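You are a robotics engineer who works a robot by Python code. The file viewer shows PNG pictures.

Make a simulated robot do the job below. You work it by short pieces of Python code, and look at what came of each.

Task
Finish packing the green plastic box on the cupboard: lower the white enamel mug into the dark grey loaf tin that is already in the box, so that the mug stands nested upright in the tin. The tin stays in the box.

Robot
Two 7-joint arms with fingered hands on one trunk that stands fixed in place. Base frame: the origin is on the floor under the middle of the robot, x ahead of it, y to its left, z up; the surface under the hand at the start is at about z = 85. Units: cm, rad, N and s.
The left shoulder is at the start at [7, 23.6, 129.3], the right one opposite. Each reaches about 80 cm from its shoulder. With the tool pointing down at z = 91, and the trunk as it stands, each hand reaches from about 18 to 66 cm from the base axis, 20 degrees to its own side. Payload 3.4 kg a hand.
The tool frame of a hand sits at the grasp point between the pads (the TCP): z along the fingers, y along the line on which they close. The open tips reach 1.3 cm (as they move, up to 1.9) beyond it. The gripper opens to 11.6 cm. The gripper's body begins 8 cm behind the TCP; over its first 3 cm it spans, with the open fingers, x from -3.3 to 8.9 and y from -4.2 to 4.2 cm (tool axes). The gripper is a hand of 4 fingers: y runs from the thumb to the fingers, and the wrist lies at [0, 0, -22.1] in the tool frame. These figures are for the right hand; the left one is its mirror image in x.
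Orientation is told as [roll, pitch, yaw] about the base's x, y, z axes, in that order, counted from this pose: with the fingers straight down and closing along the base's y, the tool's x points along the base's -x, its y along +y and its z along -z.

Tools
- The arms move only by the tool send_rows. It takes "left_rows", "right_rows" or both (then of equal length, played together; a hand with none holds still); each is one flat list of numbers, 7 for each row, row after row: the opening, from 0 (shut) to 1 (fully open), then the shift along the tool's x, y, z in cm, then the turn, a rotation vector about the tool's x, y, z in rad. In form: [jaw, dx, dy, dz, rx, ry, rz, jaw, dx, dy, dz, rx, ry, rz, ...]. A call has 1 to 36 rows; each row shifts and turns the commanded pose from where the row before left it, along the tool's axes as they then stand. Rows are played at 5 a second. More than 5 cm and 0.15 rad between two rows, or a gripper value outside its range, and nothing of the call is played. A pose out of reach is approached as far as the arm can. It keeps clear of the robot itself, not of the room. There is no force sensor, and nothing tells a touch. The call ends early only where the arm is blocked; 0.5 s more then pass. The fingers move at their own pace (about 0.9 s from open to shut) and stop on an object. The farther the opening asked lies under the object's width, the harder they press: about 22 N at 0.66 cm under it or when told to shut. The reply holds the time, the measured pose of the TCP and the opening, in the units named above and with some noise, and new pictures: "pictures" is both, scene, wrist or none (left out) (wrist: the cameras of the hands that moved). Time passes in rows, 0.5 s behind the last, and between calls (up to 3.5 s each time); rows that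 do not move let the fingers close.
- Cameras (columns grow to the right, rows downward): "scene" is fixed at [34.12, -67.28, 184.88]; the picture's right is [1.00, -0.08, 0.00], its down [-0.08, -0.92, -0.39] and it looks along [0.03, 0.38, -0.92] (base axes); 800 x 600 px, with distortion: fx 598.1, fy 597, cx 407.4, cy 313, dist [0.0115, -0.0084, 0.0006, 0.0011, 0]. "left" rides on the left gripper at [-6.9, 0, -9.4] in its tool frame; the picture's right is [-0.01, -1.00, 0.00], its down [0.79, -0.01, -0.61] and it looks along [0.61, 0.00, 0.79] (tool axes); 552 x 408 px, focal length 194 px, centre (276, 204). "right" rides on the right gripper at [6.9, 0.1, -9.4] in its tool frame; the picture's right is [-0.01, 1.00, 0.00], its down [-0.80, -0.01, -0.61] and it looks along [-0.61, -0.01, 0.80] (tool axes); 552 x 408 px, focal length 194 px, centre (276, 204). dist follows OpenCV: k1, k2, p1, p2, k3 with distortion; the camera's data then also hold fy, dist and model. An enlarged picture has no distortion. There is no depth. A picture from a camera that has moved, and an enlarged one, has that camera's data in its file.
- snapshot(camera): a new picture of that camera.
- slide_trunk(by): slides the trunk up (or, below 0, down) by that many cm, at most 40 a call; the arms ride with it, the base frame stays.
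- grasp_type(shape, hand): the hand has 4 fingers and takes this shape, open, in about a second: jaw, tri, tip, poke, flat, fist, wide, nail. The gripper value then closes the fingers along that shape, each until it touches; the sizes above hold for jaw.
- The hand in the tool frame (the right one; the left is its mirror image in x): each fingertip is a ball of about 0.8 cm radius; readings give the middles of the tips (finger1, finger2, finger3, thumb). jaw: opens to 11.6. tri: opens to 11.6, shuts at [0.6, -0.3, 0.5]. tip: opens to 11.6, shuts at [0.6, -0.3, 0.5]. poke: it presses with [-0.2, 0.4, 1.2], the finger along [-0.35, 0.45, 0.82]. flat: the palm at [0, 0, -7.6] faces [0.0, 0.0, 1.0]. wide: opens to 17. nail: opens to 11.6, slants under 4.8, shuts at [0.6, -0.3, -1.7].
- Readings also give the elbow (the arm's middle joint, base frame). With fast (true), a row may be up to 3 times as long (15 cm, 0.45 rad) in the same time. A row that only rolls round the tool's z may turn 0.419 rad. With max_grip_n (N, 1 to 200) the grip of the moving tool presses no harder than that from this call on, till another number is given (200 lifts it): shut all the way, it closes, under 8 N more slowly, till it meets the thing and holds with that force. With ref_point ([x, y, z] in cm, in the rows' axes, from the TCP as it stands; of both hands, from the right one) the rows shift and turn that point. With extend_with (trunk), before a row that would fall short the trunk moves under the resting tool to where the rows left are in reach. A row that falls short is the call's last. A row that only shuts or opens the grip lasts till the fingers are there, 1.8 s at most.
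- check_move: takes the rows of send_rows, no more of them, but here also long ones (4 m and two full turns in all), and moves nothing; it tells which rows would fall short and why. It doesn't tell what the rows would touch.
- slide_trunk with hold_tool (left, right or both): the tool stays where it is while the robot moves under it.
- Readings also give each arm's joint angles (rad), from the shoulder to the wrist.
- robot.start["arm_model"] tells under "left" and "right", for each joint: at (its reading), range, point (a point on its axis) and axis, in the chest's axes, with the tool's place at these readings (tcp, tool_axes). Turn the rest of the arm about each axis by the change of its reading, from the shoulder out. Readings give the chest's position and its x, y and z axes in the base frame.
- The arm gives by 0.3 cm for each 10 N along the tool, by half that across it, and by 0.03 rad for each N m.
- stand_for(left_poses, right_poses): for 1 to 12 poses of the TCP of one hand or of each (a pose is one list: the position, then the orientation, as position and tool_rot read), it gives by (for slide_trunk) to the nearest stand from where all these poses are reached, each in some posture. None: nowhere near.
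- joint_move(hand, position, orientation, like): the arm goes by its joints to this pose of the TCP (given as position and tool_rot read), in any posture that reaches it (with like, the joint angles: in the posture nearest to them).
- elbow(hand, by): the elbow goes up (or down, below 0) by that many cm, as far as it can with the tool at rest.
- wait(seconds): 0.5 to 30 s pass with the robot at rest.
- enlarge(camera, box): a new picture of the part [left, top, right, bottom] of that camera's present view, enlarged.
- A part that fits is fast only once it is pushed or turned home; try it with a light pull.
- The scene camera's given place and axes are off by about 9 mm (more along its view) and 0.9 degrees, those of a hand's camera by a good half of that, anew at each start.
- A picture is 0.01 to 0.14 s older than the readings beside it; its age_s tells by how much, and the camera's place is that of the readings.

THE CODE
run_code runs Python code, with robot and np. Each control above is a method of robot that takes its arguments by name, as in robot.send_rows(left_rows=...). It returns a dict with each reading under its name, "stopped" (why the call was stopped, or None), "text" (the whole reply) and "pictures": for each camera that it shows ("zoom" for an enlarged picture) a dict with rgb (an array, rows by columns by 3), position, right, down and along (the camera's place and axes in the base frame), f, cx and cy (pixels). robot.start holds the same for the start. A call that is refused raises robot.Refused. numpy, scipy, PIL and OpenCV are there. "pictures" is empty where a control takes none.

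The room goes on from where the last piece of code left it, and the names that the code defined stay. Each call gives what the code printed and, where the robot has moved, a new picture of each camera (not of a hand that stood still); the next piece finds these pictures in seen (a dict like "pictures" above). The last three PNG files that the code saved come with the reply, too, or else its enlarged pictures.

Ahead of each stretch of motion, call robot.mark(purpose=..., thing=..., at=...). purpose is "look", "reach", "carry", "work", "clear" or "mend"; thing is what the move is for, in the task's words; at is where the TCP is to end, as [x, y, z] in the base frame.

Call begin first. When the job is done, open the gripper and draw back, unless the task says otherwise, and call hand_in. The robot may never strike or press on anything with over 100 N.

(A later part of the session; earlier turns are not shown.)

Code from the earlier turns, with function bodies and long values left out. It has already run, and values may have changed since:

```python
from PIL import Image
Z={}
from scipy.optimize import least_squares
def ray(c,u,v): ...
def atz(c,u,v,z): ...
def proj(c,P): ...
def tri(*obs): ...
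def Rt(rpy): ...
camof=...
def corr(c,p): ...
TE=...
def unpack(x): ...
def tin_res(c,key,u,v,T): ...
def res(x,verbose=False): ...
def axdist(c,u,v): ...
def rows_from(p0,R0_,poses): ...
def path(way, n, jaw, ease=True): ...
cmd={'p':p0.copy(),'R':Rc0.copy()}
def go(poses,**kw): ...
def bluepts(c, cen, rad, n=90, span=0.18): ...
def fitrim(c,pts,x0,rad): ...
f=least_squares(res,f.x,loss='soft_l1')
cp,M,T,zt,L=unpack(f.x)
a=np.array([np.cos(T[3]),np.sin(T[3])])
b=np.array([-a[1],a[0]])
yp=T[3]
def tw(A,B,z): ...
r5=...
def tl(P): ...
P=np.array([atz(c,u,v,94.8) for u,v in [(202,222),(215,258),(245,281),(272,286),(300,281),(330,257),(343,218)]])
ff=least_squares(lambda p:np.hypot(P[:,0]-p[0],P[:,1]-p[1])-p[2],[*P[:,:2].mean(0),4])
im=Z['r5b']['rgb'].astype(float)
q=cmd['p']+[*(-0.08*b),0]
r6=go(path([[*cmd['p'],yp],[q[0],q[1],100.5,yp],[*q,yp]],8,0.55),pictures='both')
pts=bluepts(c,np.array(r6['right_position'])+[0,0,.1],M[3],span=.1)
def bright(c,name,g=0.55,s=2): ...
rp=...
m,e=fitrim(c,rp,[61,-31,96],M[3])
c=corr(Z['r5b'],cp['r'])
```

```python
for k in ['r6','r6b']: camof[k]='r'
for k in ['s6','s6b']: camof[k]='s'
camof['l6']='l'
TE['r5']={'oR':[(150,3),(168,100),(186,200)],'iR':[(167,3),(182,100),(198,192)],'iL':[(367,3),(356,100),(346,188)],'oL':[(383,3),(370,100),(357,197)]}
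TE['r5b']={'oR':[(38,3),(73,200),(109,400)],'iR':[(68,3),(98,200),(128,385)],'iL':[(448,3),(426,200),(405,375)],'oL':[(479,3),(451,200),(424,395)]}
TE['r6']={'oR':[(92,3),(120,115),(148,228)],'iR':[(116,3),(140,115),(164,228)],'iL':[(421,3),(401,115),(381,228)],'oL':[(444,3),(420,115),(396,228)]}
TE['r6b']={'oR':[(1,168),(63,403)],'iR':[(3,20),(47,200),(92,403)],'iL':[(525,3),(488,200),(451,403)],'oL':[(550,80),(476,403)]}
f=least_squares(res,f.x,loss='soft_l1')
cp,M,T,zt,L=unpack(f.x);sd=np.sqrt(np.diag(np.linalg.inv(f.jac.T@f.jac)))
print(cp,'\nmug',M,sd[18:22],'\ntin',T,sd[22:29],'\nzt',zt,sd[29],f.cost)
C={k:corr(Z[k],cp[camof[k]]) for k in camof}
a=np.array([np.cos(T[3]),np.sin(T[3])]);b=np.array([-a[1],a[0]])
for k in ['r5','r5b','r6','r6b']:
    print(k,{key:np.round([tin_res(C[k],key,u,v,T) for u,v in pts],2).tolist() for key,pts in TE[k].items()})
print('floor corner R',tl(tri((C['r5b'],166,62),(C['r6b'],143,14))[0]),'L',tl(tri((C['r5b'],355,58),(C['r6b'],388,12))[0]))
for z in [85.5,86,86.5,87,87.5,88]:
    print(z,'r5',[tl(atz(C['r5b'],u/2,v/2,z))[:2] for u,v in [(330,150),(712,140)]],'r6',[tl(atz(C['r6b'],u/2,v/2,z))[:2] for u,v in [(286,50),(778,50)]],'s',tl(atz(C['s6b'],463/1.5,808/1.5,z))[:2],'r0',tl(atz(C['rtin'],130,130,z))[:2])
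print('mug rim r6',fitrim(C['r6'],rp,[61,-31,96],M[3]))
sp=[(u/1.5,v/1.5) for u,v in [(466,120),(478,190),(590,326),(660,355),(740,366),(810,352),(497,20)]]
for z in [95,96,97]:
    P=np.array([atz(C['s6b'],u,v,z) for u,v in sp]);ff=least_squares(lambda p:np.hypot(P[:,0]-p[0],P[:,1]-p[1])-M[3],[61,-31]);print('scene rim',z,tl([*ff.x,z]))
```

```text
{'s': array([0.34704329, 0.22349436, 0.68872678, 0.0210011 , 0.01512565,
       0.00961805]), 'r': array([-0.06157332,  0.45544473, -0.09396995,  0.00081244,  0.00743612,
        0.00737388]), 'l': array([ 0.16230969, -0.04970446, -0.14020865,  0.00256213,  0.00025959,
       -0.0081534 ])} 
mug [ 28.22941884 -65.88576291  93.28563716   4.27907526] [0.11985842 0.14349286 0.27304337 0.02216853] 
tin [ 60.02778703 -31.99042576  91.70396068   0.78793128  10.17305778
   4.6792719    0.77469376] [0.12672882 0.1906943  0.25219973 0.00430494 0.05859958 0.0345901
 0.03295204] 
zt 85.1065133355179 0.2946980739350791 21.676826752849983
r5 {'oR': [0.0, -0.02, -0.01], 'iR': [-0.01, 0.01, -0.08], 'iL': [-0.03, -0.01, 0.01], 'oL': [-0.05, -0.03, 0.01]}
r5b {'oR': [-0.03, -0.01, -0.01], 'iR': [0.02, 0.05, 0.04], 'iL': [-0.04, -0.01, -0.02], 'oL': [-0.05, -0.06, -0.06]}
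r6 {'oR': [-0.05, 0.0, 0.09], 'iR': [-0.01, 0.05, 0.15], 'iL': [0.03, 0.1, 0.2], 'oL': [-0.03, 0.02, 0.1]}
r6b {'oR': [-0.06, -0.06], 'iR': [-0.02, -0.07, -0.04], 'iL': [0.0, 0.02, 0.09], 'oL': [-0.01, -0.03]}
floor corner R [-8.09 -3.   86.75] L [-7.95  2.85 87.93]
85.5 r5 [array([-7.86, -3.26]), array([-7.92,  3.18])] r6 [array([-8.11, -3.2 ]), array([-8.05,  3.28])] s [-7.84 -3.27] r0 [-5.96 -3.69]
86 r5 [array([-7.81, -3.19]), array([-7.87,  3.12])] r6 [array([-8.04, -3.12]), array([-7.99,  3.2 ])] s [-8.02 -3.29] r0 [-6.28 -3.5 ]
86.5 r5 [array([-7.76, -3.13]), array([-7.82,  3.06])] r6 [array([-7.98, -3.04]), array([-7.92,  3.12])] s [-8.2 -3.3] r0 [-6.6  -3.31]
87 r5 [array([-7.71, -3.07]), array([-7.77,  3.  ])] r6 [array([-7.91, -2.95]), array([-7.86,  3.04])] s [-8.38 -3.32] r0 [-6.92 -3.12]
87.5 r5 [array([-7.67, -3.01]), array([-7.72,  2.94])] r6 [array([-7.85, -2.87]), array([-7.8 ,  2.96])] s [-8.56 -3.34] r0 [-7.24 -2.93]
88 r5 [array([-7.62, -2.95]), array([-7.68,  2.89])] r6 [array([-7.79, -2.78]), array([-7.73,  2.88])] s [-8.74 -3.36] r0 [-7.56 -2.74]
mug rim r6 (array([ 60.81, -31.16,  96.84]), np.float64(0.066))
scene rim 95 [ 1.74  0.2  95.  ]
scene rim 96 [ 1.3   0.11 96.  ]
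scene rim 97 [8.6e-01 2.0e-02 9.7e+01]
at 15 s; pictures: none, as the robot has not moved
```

```python
robot.mark(purpose='clear',thing='white enamel mug',at=[60.8,-31.0,95.3])
q=cmd['p']+[0,0,0.5];q2=cmd['p']+[0,0,0.95]
r7=go([(0.55,q,cmd['R']),(0.55,q2,cmd['R']),(0.63,q2,cmd['R']),(0.72,q2,cmd['R']),(0.72,q2,cmd['R'])],pictures='both')
Z['r7']=robot.enlarge(camera='right',box=[146,10,406,280])['pictures']['zoom']
Z['s7']=robot.enlarge(camera='scene',box=[465,300,598,400])['pictures']['zoom']
bright(Z['r7'],'a.png',g=.7);bright(Z['s7'],'b.png',g=.7,s=1.5)
```

```text
t: 16.9
left_position: [44.38, -6.38, 122.1]
left_tool_rot: [0.001, 0.003, 0.003]
left_opening: 11.59
left_shape: jaw
left_fingertips: [[-1.99, 6.61, 0.57], [1.85, 6.63, 0.52], [1.91, -6.58, 0.52], [-1.88, -6.61, 0.52]]
left_joint angles: [2.086, 0.021, -1.733, 1.278, -1.038, 1.588, -0.351]
left_elbow: [30.96, 21.58, 142.32]
right_position: [60.79, -31.17, 95.39]
right_tool_rot: [0.002, -0.004, 0.788]
right_opening: 8.48
right_shape: jaw
right_fingertips: [[1.93, 5.02, 0.53], [-1.85, 5.01, 0.48], [-1.96, -4.87, 0.52], [1.73, -4.94, 0.54]]
right_joint angles: [1.115, 0.511, -0.974, 0.833, -2.096, 1.55, 0.99]
right_elbow: [30.15, -34.97, 120.07]
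right joints allow a turn about the tool's z of: [2.094, -4.014]
trunk travel left (down, up): [-80.0, 14.0]
chest position: [0.44, -0.16, 129.33]
chest axes: [[1.0, 0.0, -0.0034], [0.0, 1.0, 0.0012], [0.0034, -0.0012, 1.0]]
cmd [ 60.92 -31.35  95.25] err [-0.13  0.18  0.14]
at 17 s; pictures: scene, right, a.png, b.png
```

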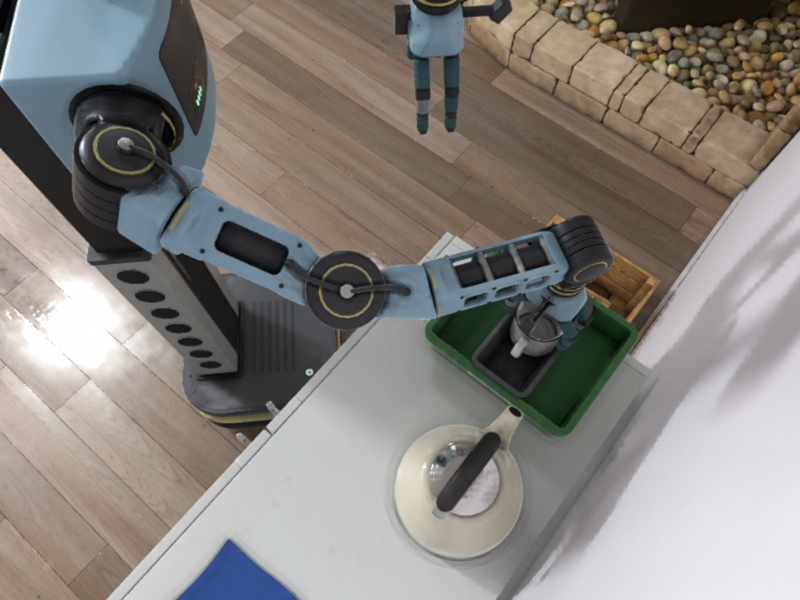

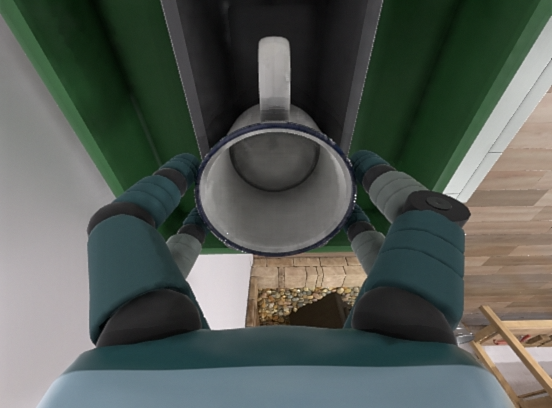

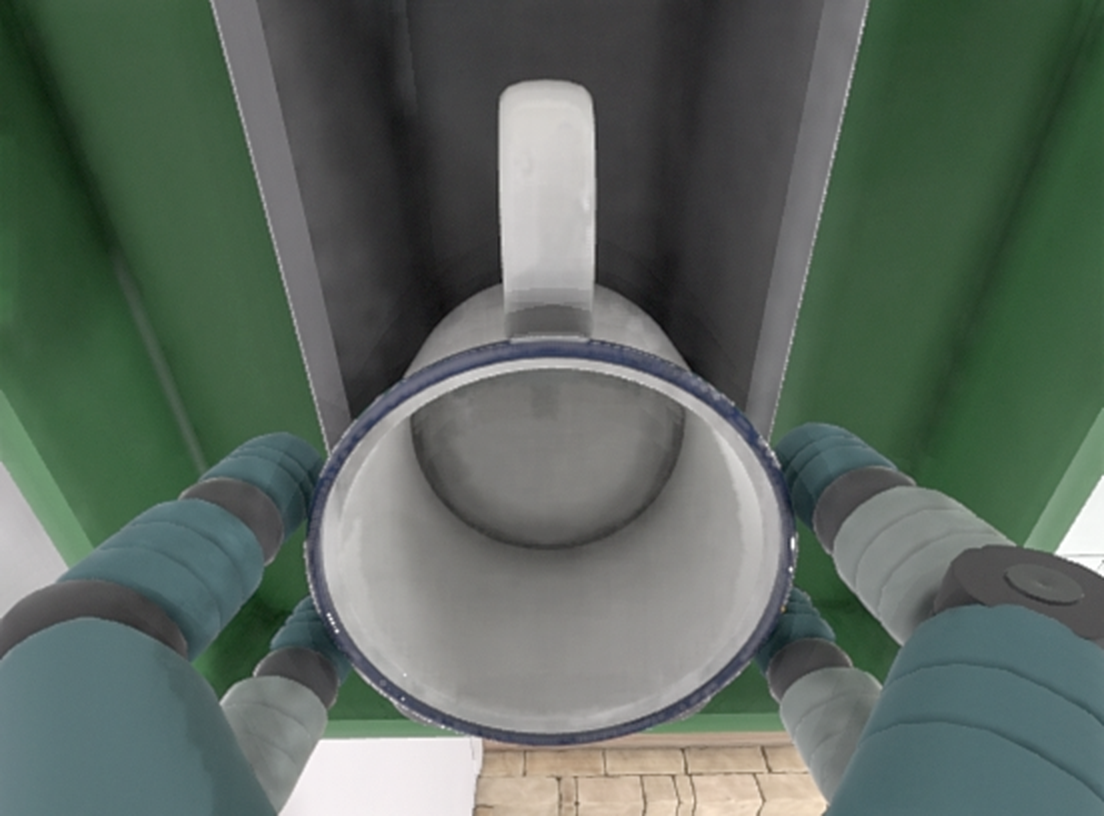

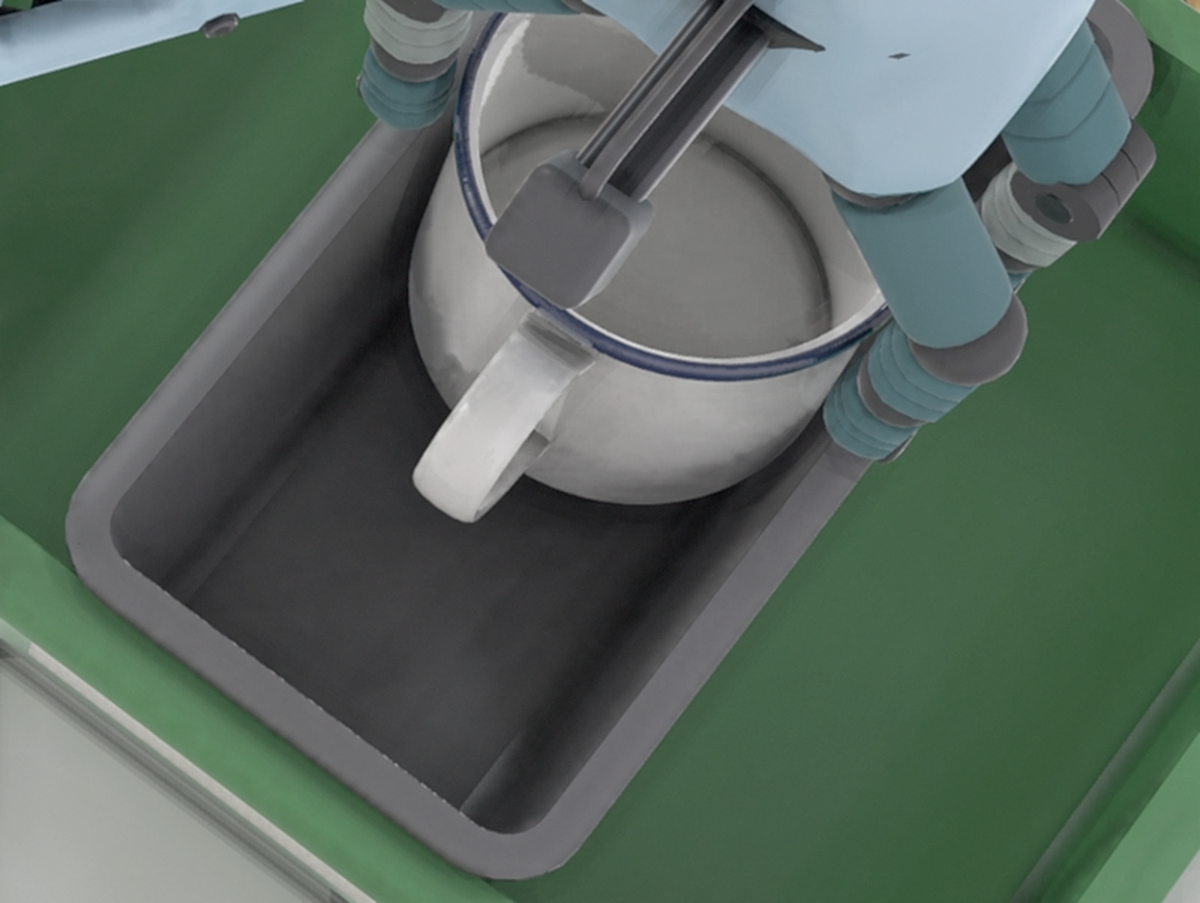

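```python
def fit3(cams):
    # free circle (centre, tilt) from blue-rim points in the given pictures
    def rr(p):
        n=np.array([p[3],p[4],1.]);n/=np.linalg.norm(n);out=[]
        for c,pts in cams:
            for u,v in pts:
                o,d=ray(c,u,v);P=o+d*((p[:3]-o)@n)/(d@n);out.append(np.linalg.norm(P-p[:3])-M[3])
        return out
    f=least_squares(rr,[60.8,-31.2,96.8,0,0],loss='soft_l1',f_scale=.04);p=f.x
    return tl(p[:3]),'tilt a,b deg',np.degrees([p[3:]@a,p[3:]@b]).round(1),np.median(np.abs(f.fun)).round(3)
c=corr(Z['r7'],cp['r']);pts=bluepts(c,[60.75,-31.2,96.8],M[3],span=.06);print(len(pts),fit3([(c,pts)]))
robot.wait(seconds=5)
Z['r8']=robot.enlarge(camera='right',box=[146,10,406,280])['pictures']['zoom']
Z['s8']=robot.enlarge(camera='scene',box=[465,300,598,400])['pictures']['zoom']
c=corr(Z['r8'],cp['r']);pts=bluepts(c,[60.75,-31.2,96.8],M[3],span=.06);print(len(pts),fit3([(c,pts)]))
d=np.abs(Z['s8']['rgb'].astype(int)-Z['s7']['rgb'].astype(int)).clip(0,63)*4
Image.fromarray(d.astype('uint8')).save('d.png');bright(Z['s8'],'b.png',g=.7,s=1.5)
```

```text
47 (array([1.070e+00, 8.000e-02, 9.676e+01]), 'tilt a,b deg', array([-0.5,  0.5]), np.float64(0.013))
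45 (array([1.070e+00, 8.000e-02, 9.677e+01]), 'tilt a,b deg', array([-0.4,  0.3]), np.float64(0.012))
at 22 s; pictures: scene, d.png, b.png
```

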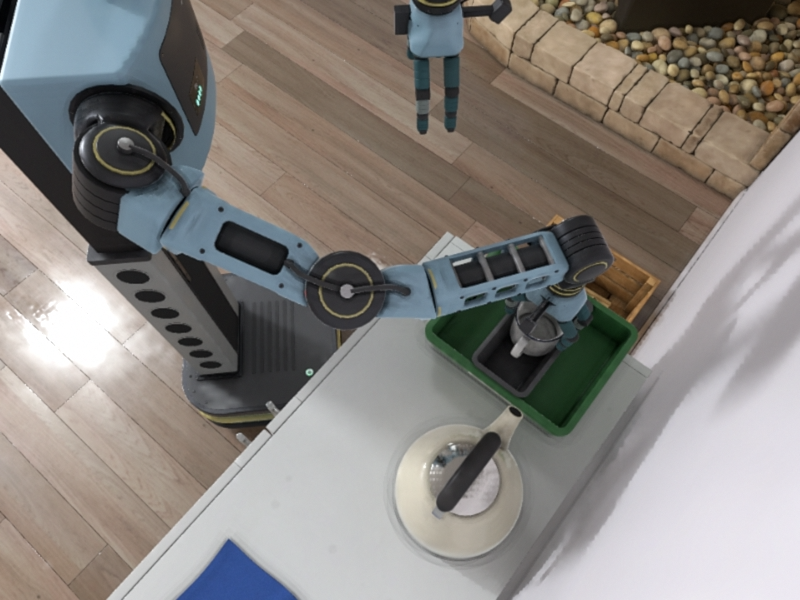

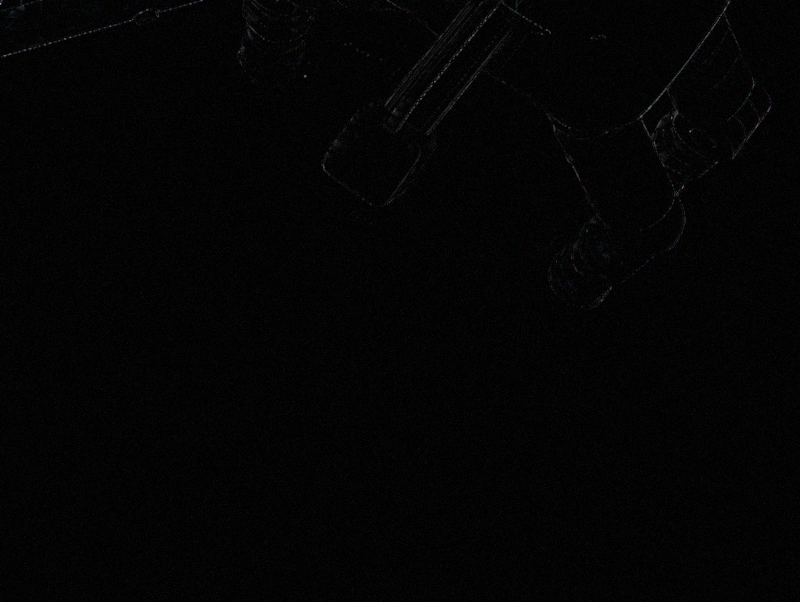

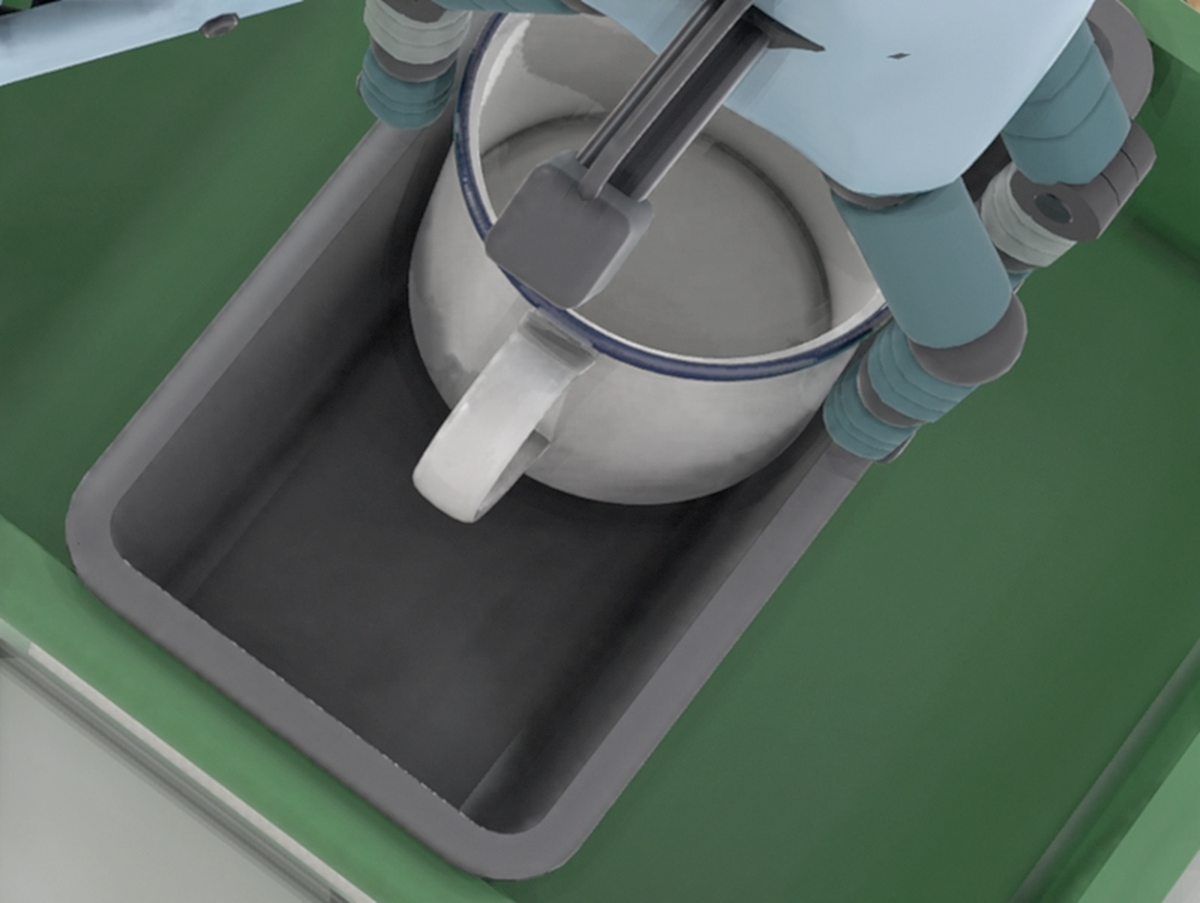

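```python
p=cmd['p'].copy();end=p+[-7,0.5,17]
robot.mark(purpose='clear',thing='white enamel mug',at=[float(v) for v in end])
P=[(0.88,p,cmd['R']),(1.0,p+[0,0,0.3],cmd['R'])]+path([[*(p+[0,0,0.3]),yp],[*(p+[0,0,7]),yp],[*(p+[-2,0.1,12.5]),yp],[*end,yp]],8,1.0)
chk=robot.check_move(right_rows=rows_from(cmd['p'],cmd['R'],P));print(chk['text'])
if 'every row is in reach' in chk['text']:
    r9=go(P,pictures='both')
    Z['r9']=robot.enlarge(camera='right',box=[196,60,396,230])['pictures']['zoom']
    Z['s9']=robot.enlarge(camera='scene',box=[400,230,680,440])['pictures']['zoom']
    c=corr(Z['r9'],cp['r']);pts=bluepts(c,[60.75,-31.2,96.8],M[3],span=.1);print(len(pts),fit3([(c,pts)]))
```

```text
every row is in reach
right fingertips at the last pose, as now bent (base frame): [[48.9, -28.5, 111.9], [51.6, -25.8, 111.9], [58.6, -32.8, 111.9], [56.0, -35.5, 111.9]]
t: 24.7
left_position: [44.39, -6.37, 122.07]
left_tool_rot: [0.001, 0.003, 0.003]
left_opening: 11.59
left_shape: jaw
left_fingertips: [[-1.99, 6.61, 0.57], [1.85, 6.63, 0.52], [1.91, -6.58, 0.52], [-1.88, -6.61, 0.52]]
left_joint angles: [2.082, 0.023, -1.737, 1.281, -1.04, 1.585, -0.351]
left_elbow: [31.1, 21.41, 142.53]
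right_position: [53.8, -30.68, 112.29]
right_tool_rot: [-0.003, -0.001, 0.788]
right_opening: 11.59
right_shape: jaw
right_fingertips: [[1.86, 6.59, 0.5], [-1.9, 6.6, 0.52], [-1.79, -6.66, 0.51], [1.81, -6.58, 0.47]]
right_joint angles: [1.311, 0.846, -1.026, 1.447, -1.798, 1.885, 1.3]
right_elbow: [26.66, -42.37, 125.65]
right joints allow a turn about the tool's z of: [1.745, -4.189]
trunk travel left (down, up): [-80.0, 14.0]
chest position: [0.41, -0.13, 129.45]
chest axes: [[1.0, 0.0, -0.0031], [0.0, 1.0, 0.0014], [0.0031, -0.0014, 1.0]]
cmd [ 53.92 -30.85 112.25] err [-0.12  0.17  0.04]
69 (array([ 1.11,  0.  , 96.73]), 'tilt a,b deg', array([-1. , -0.1]), np.float64(0.005))
at 25 s; pictures: scene, right, 072_zoom.png, 073_zoom.png
```

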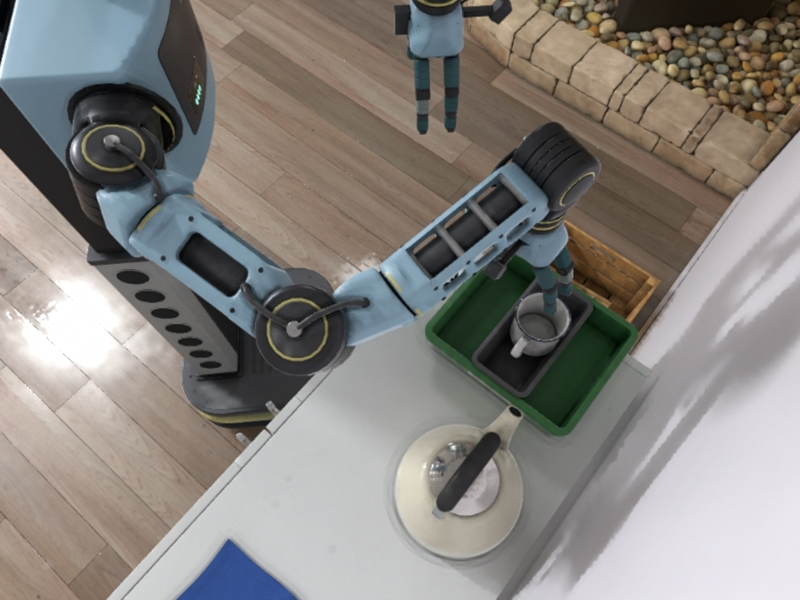

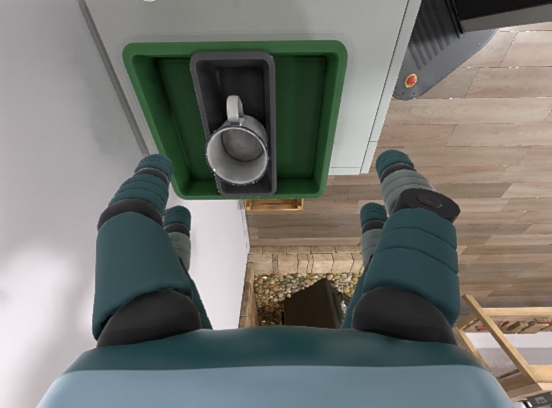

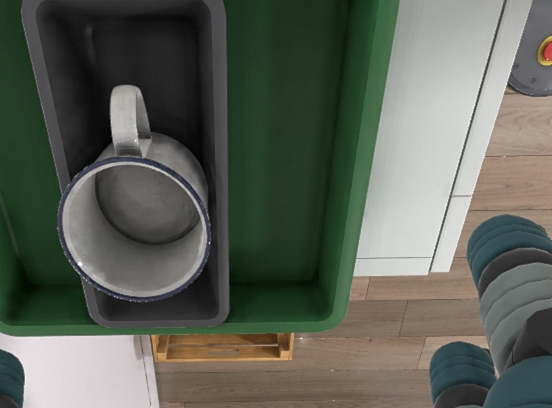

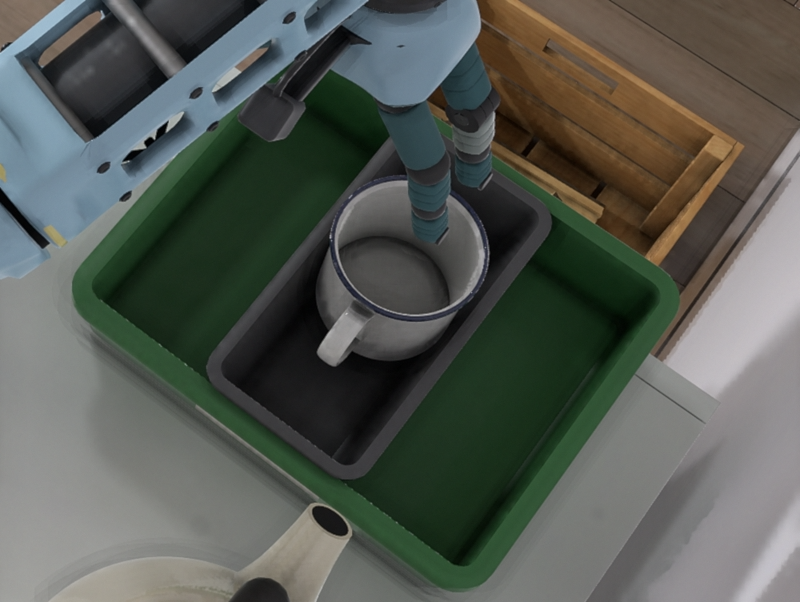

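```python
robot.wait(seconds=3)
Z['s10']=robot.enlarge(camera='scene',box=[465,300,598,400])['pictures']['zoom']
Image.fromarray(((Z['s10']['rgb'].astype(int)+Z['s8']['rgb'])//2).astype('uint8')).save('blend.png')
c=corr(robot.enlarge(camera='right',box=[196,60,396,230])['pictures']['zoom'],cp['r'])
pts=bluepts(c,[60.75,-31.2,96.8],M[3],span=.1);print(len(pts),fit3([(c,pts)]))
```

```text
31 (array([1.100e+00, 1.000e-02, 9.675e+01]), 'tilt a,b deg', array([-0.9,  0. ]), np.float64(0.005))
at 28 s; pictures: scene, blend.png
```

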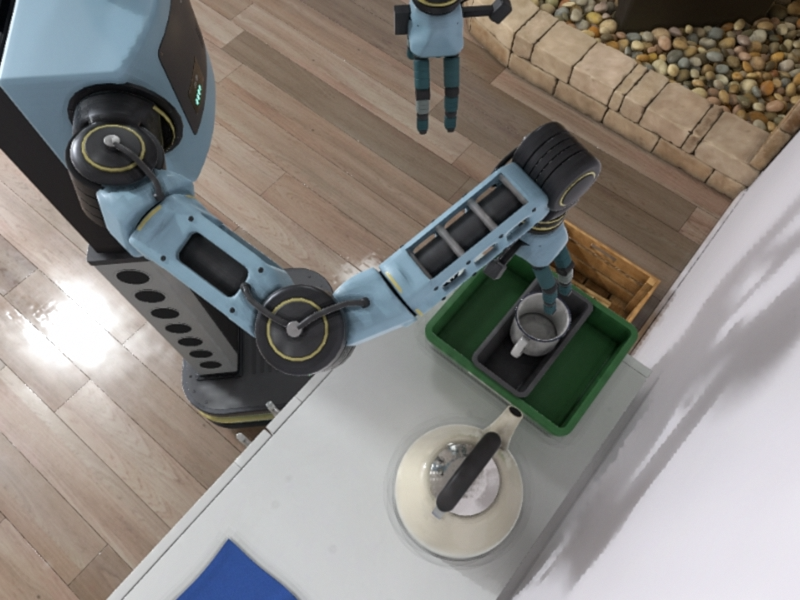

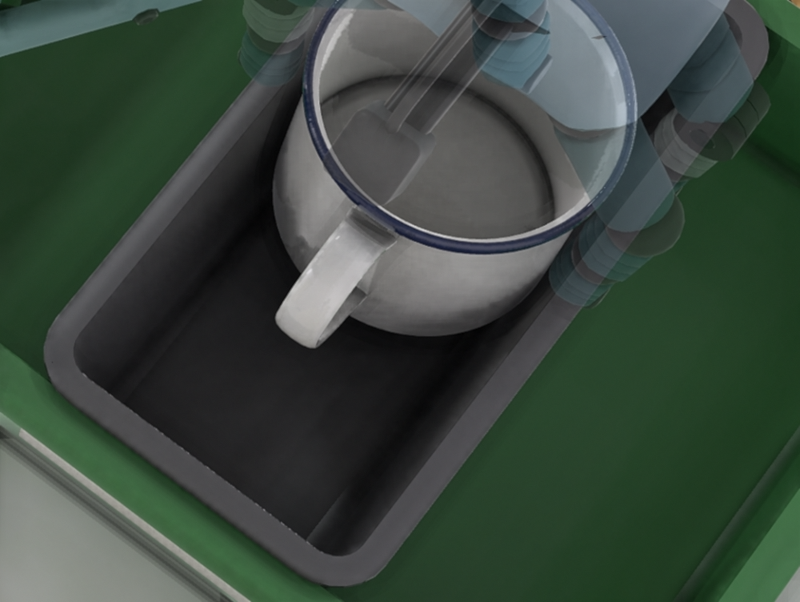

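Request:
hand_in()

```text
Handed in.
```

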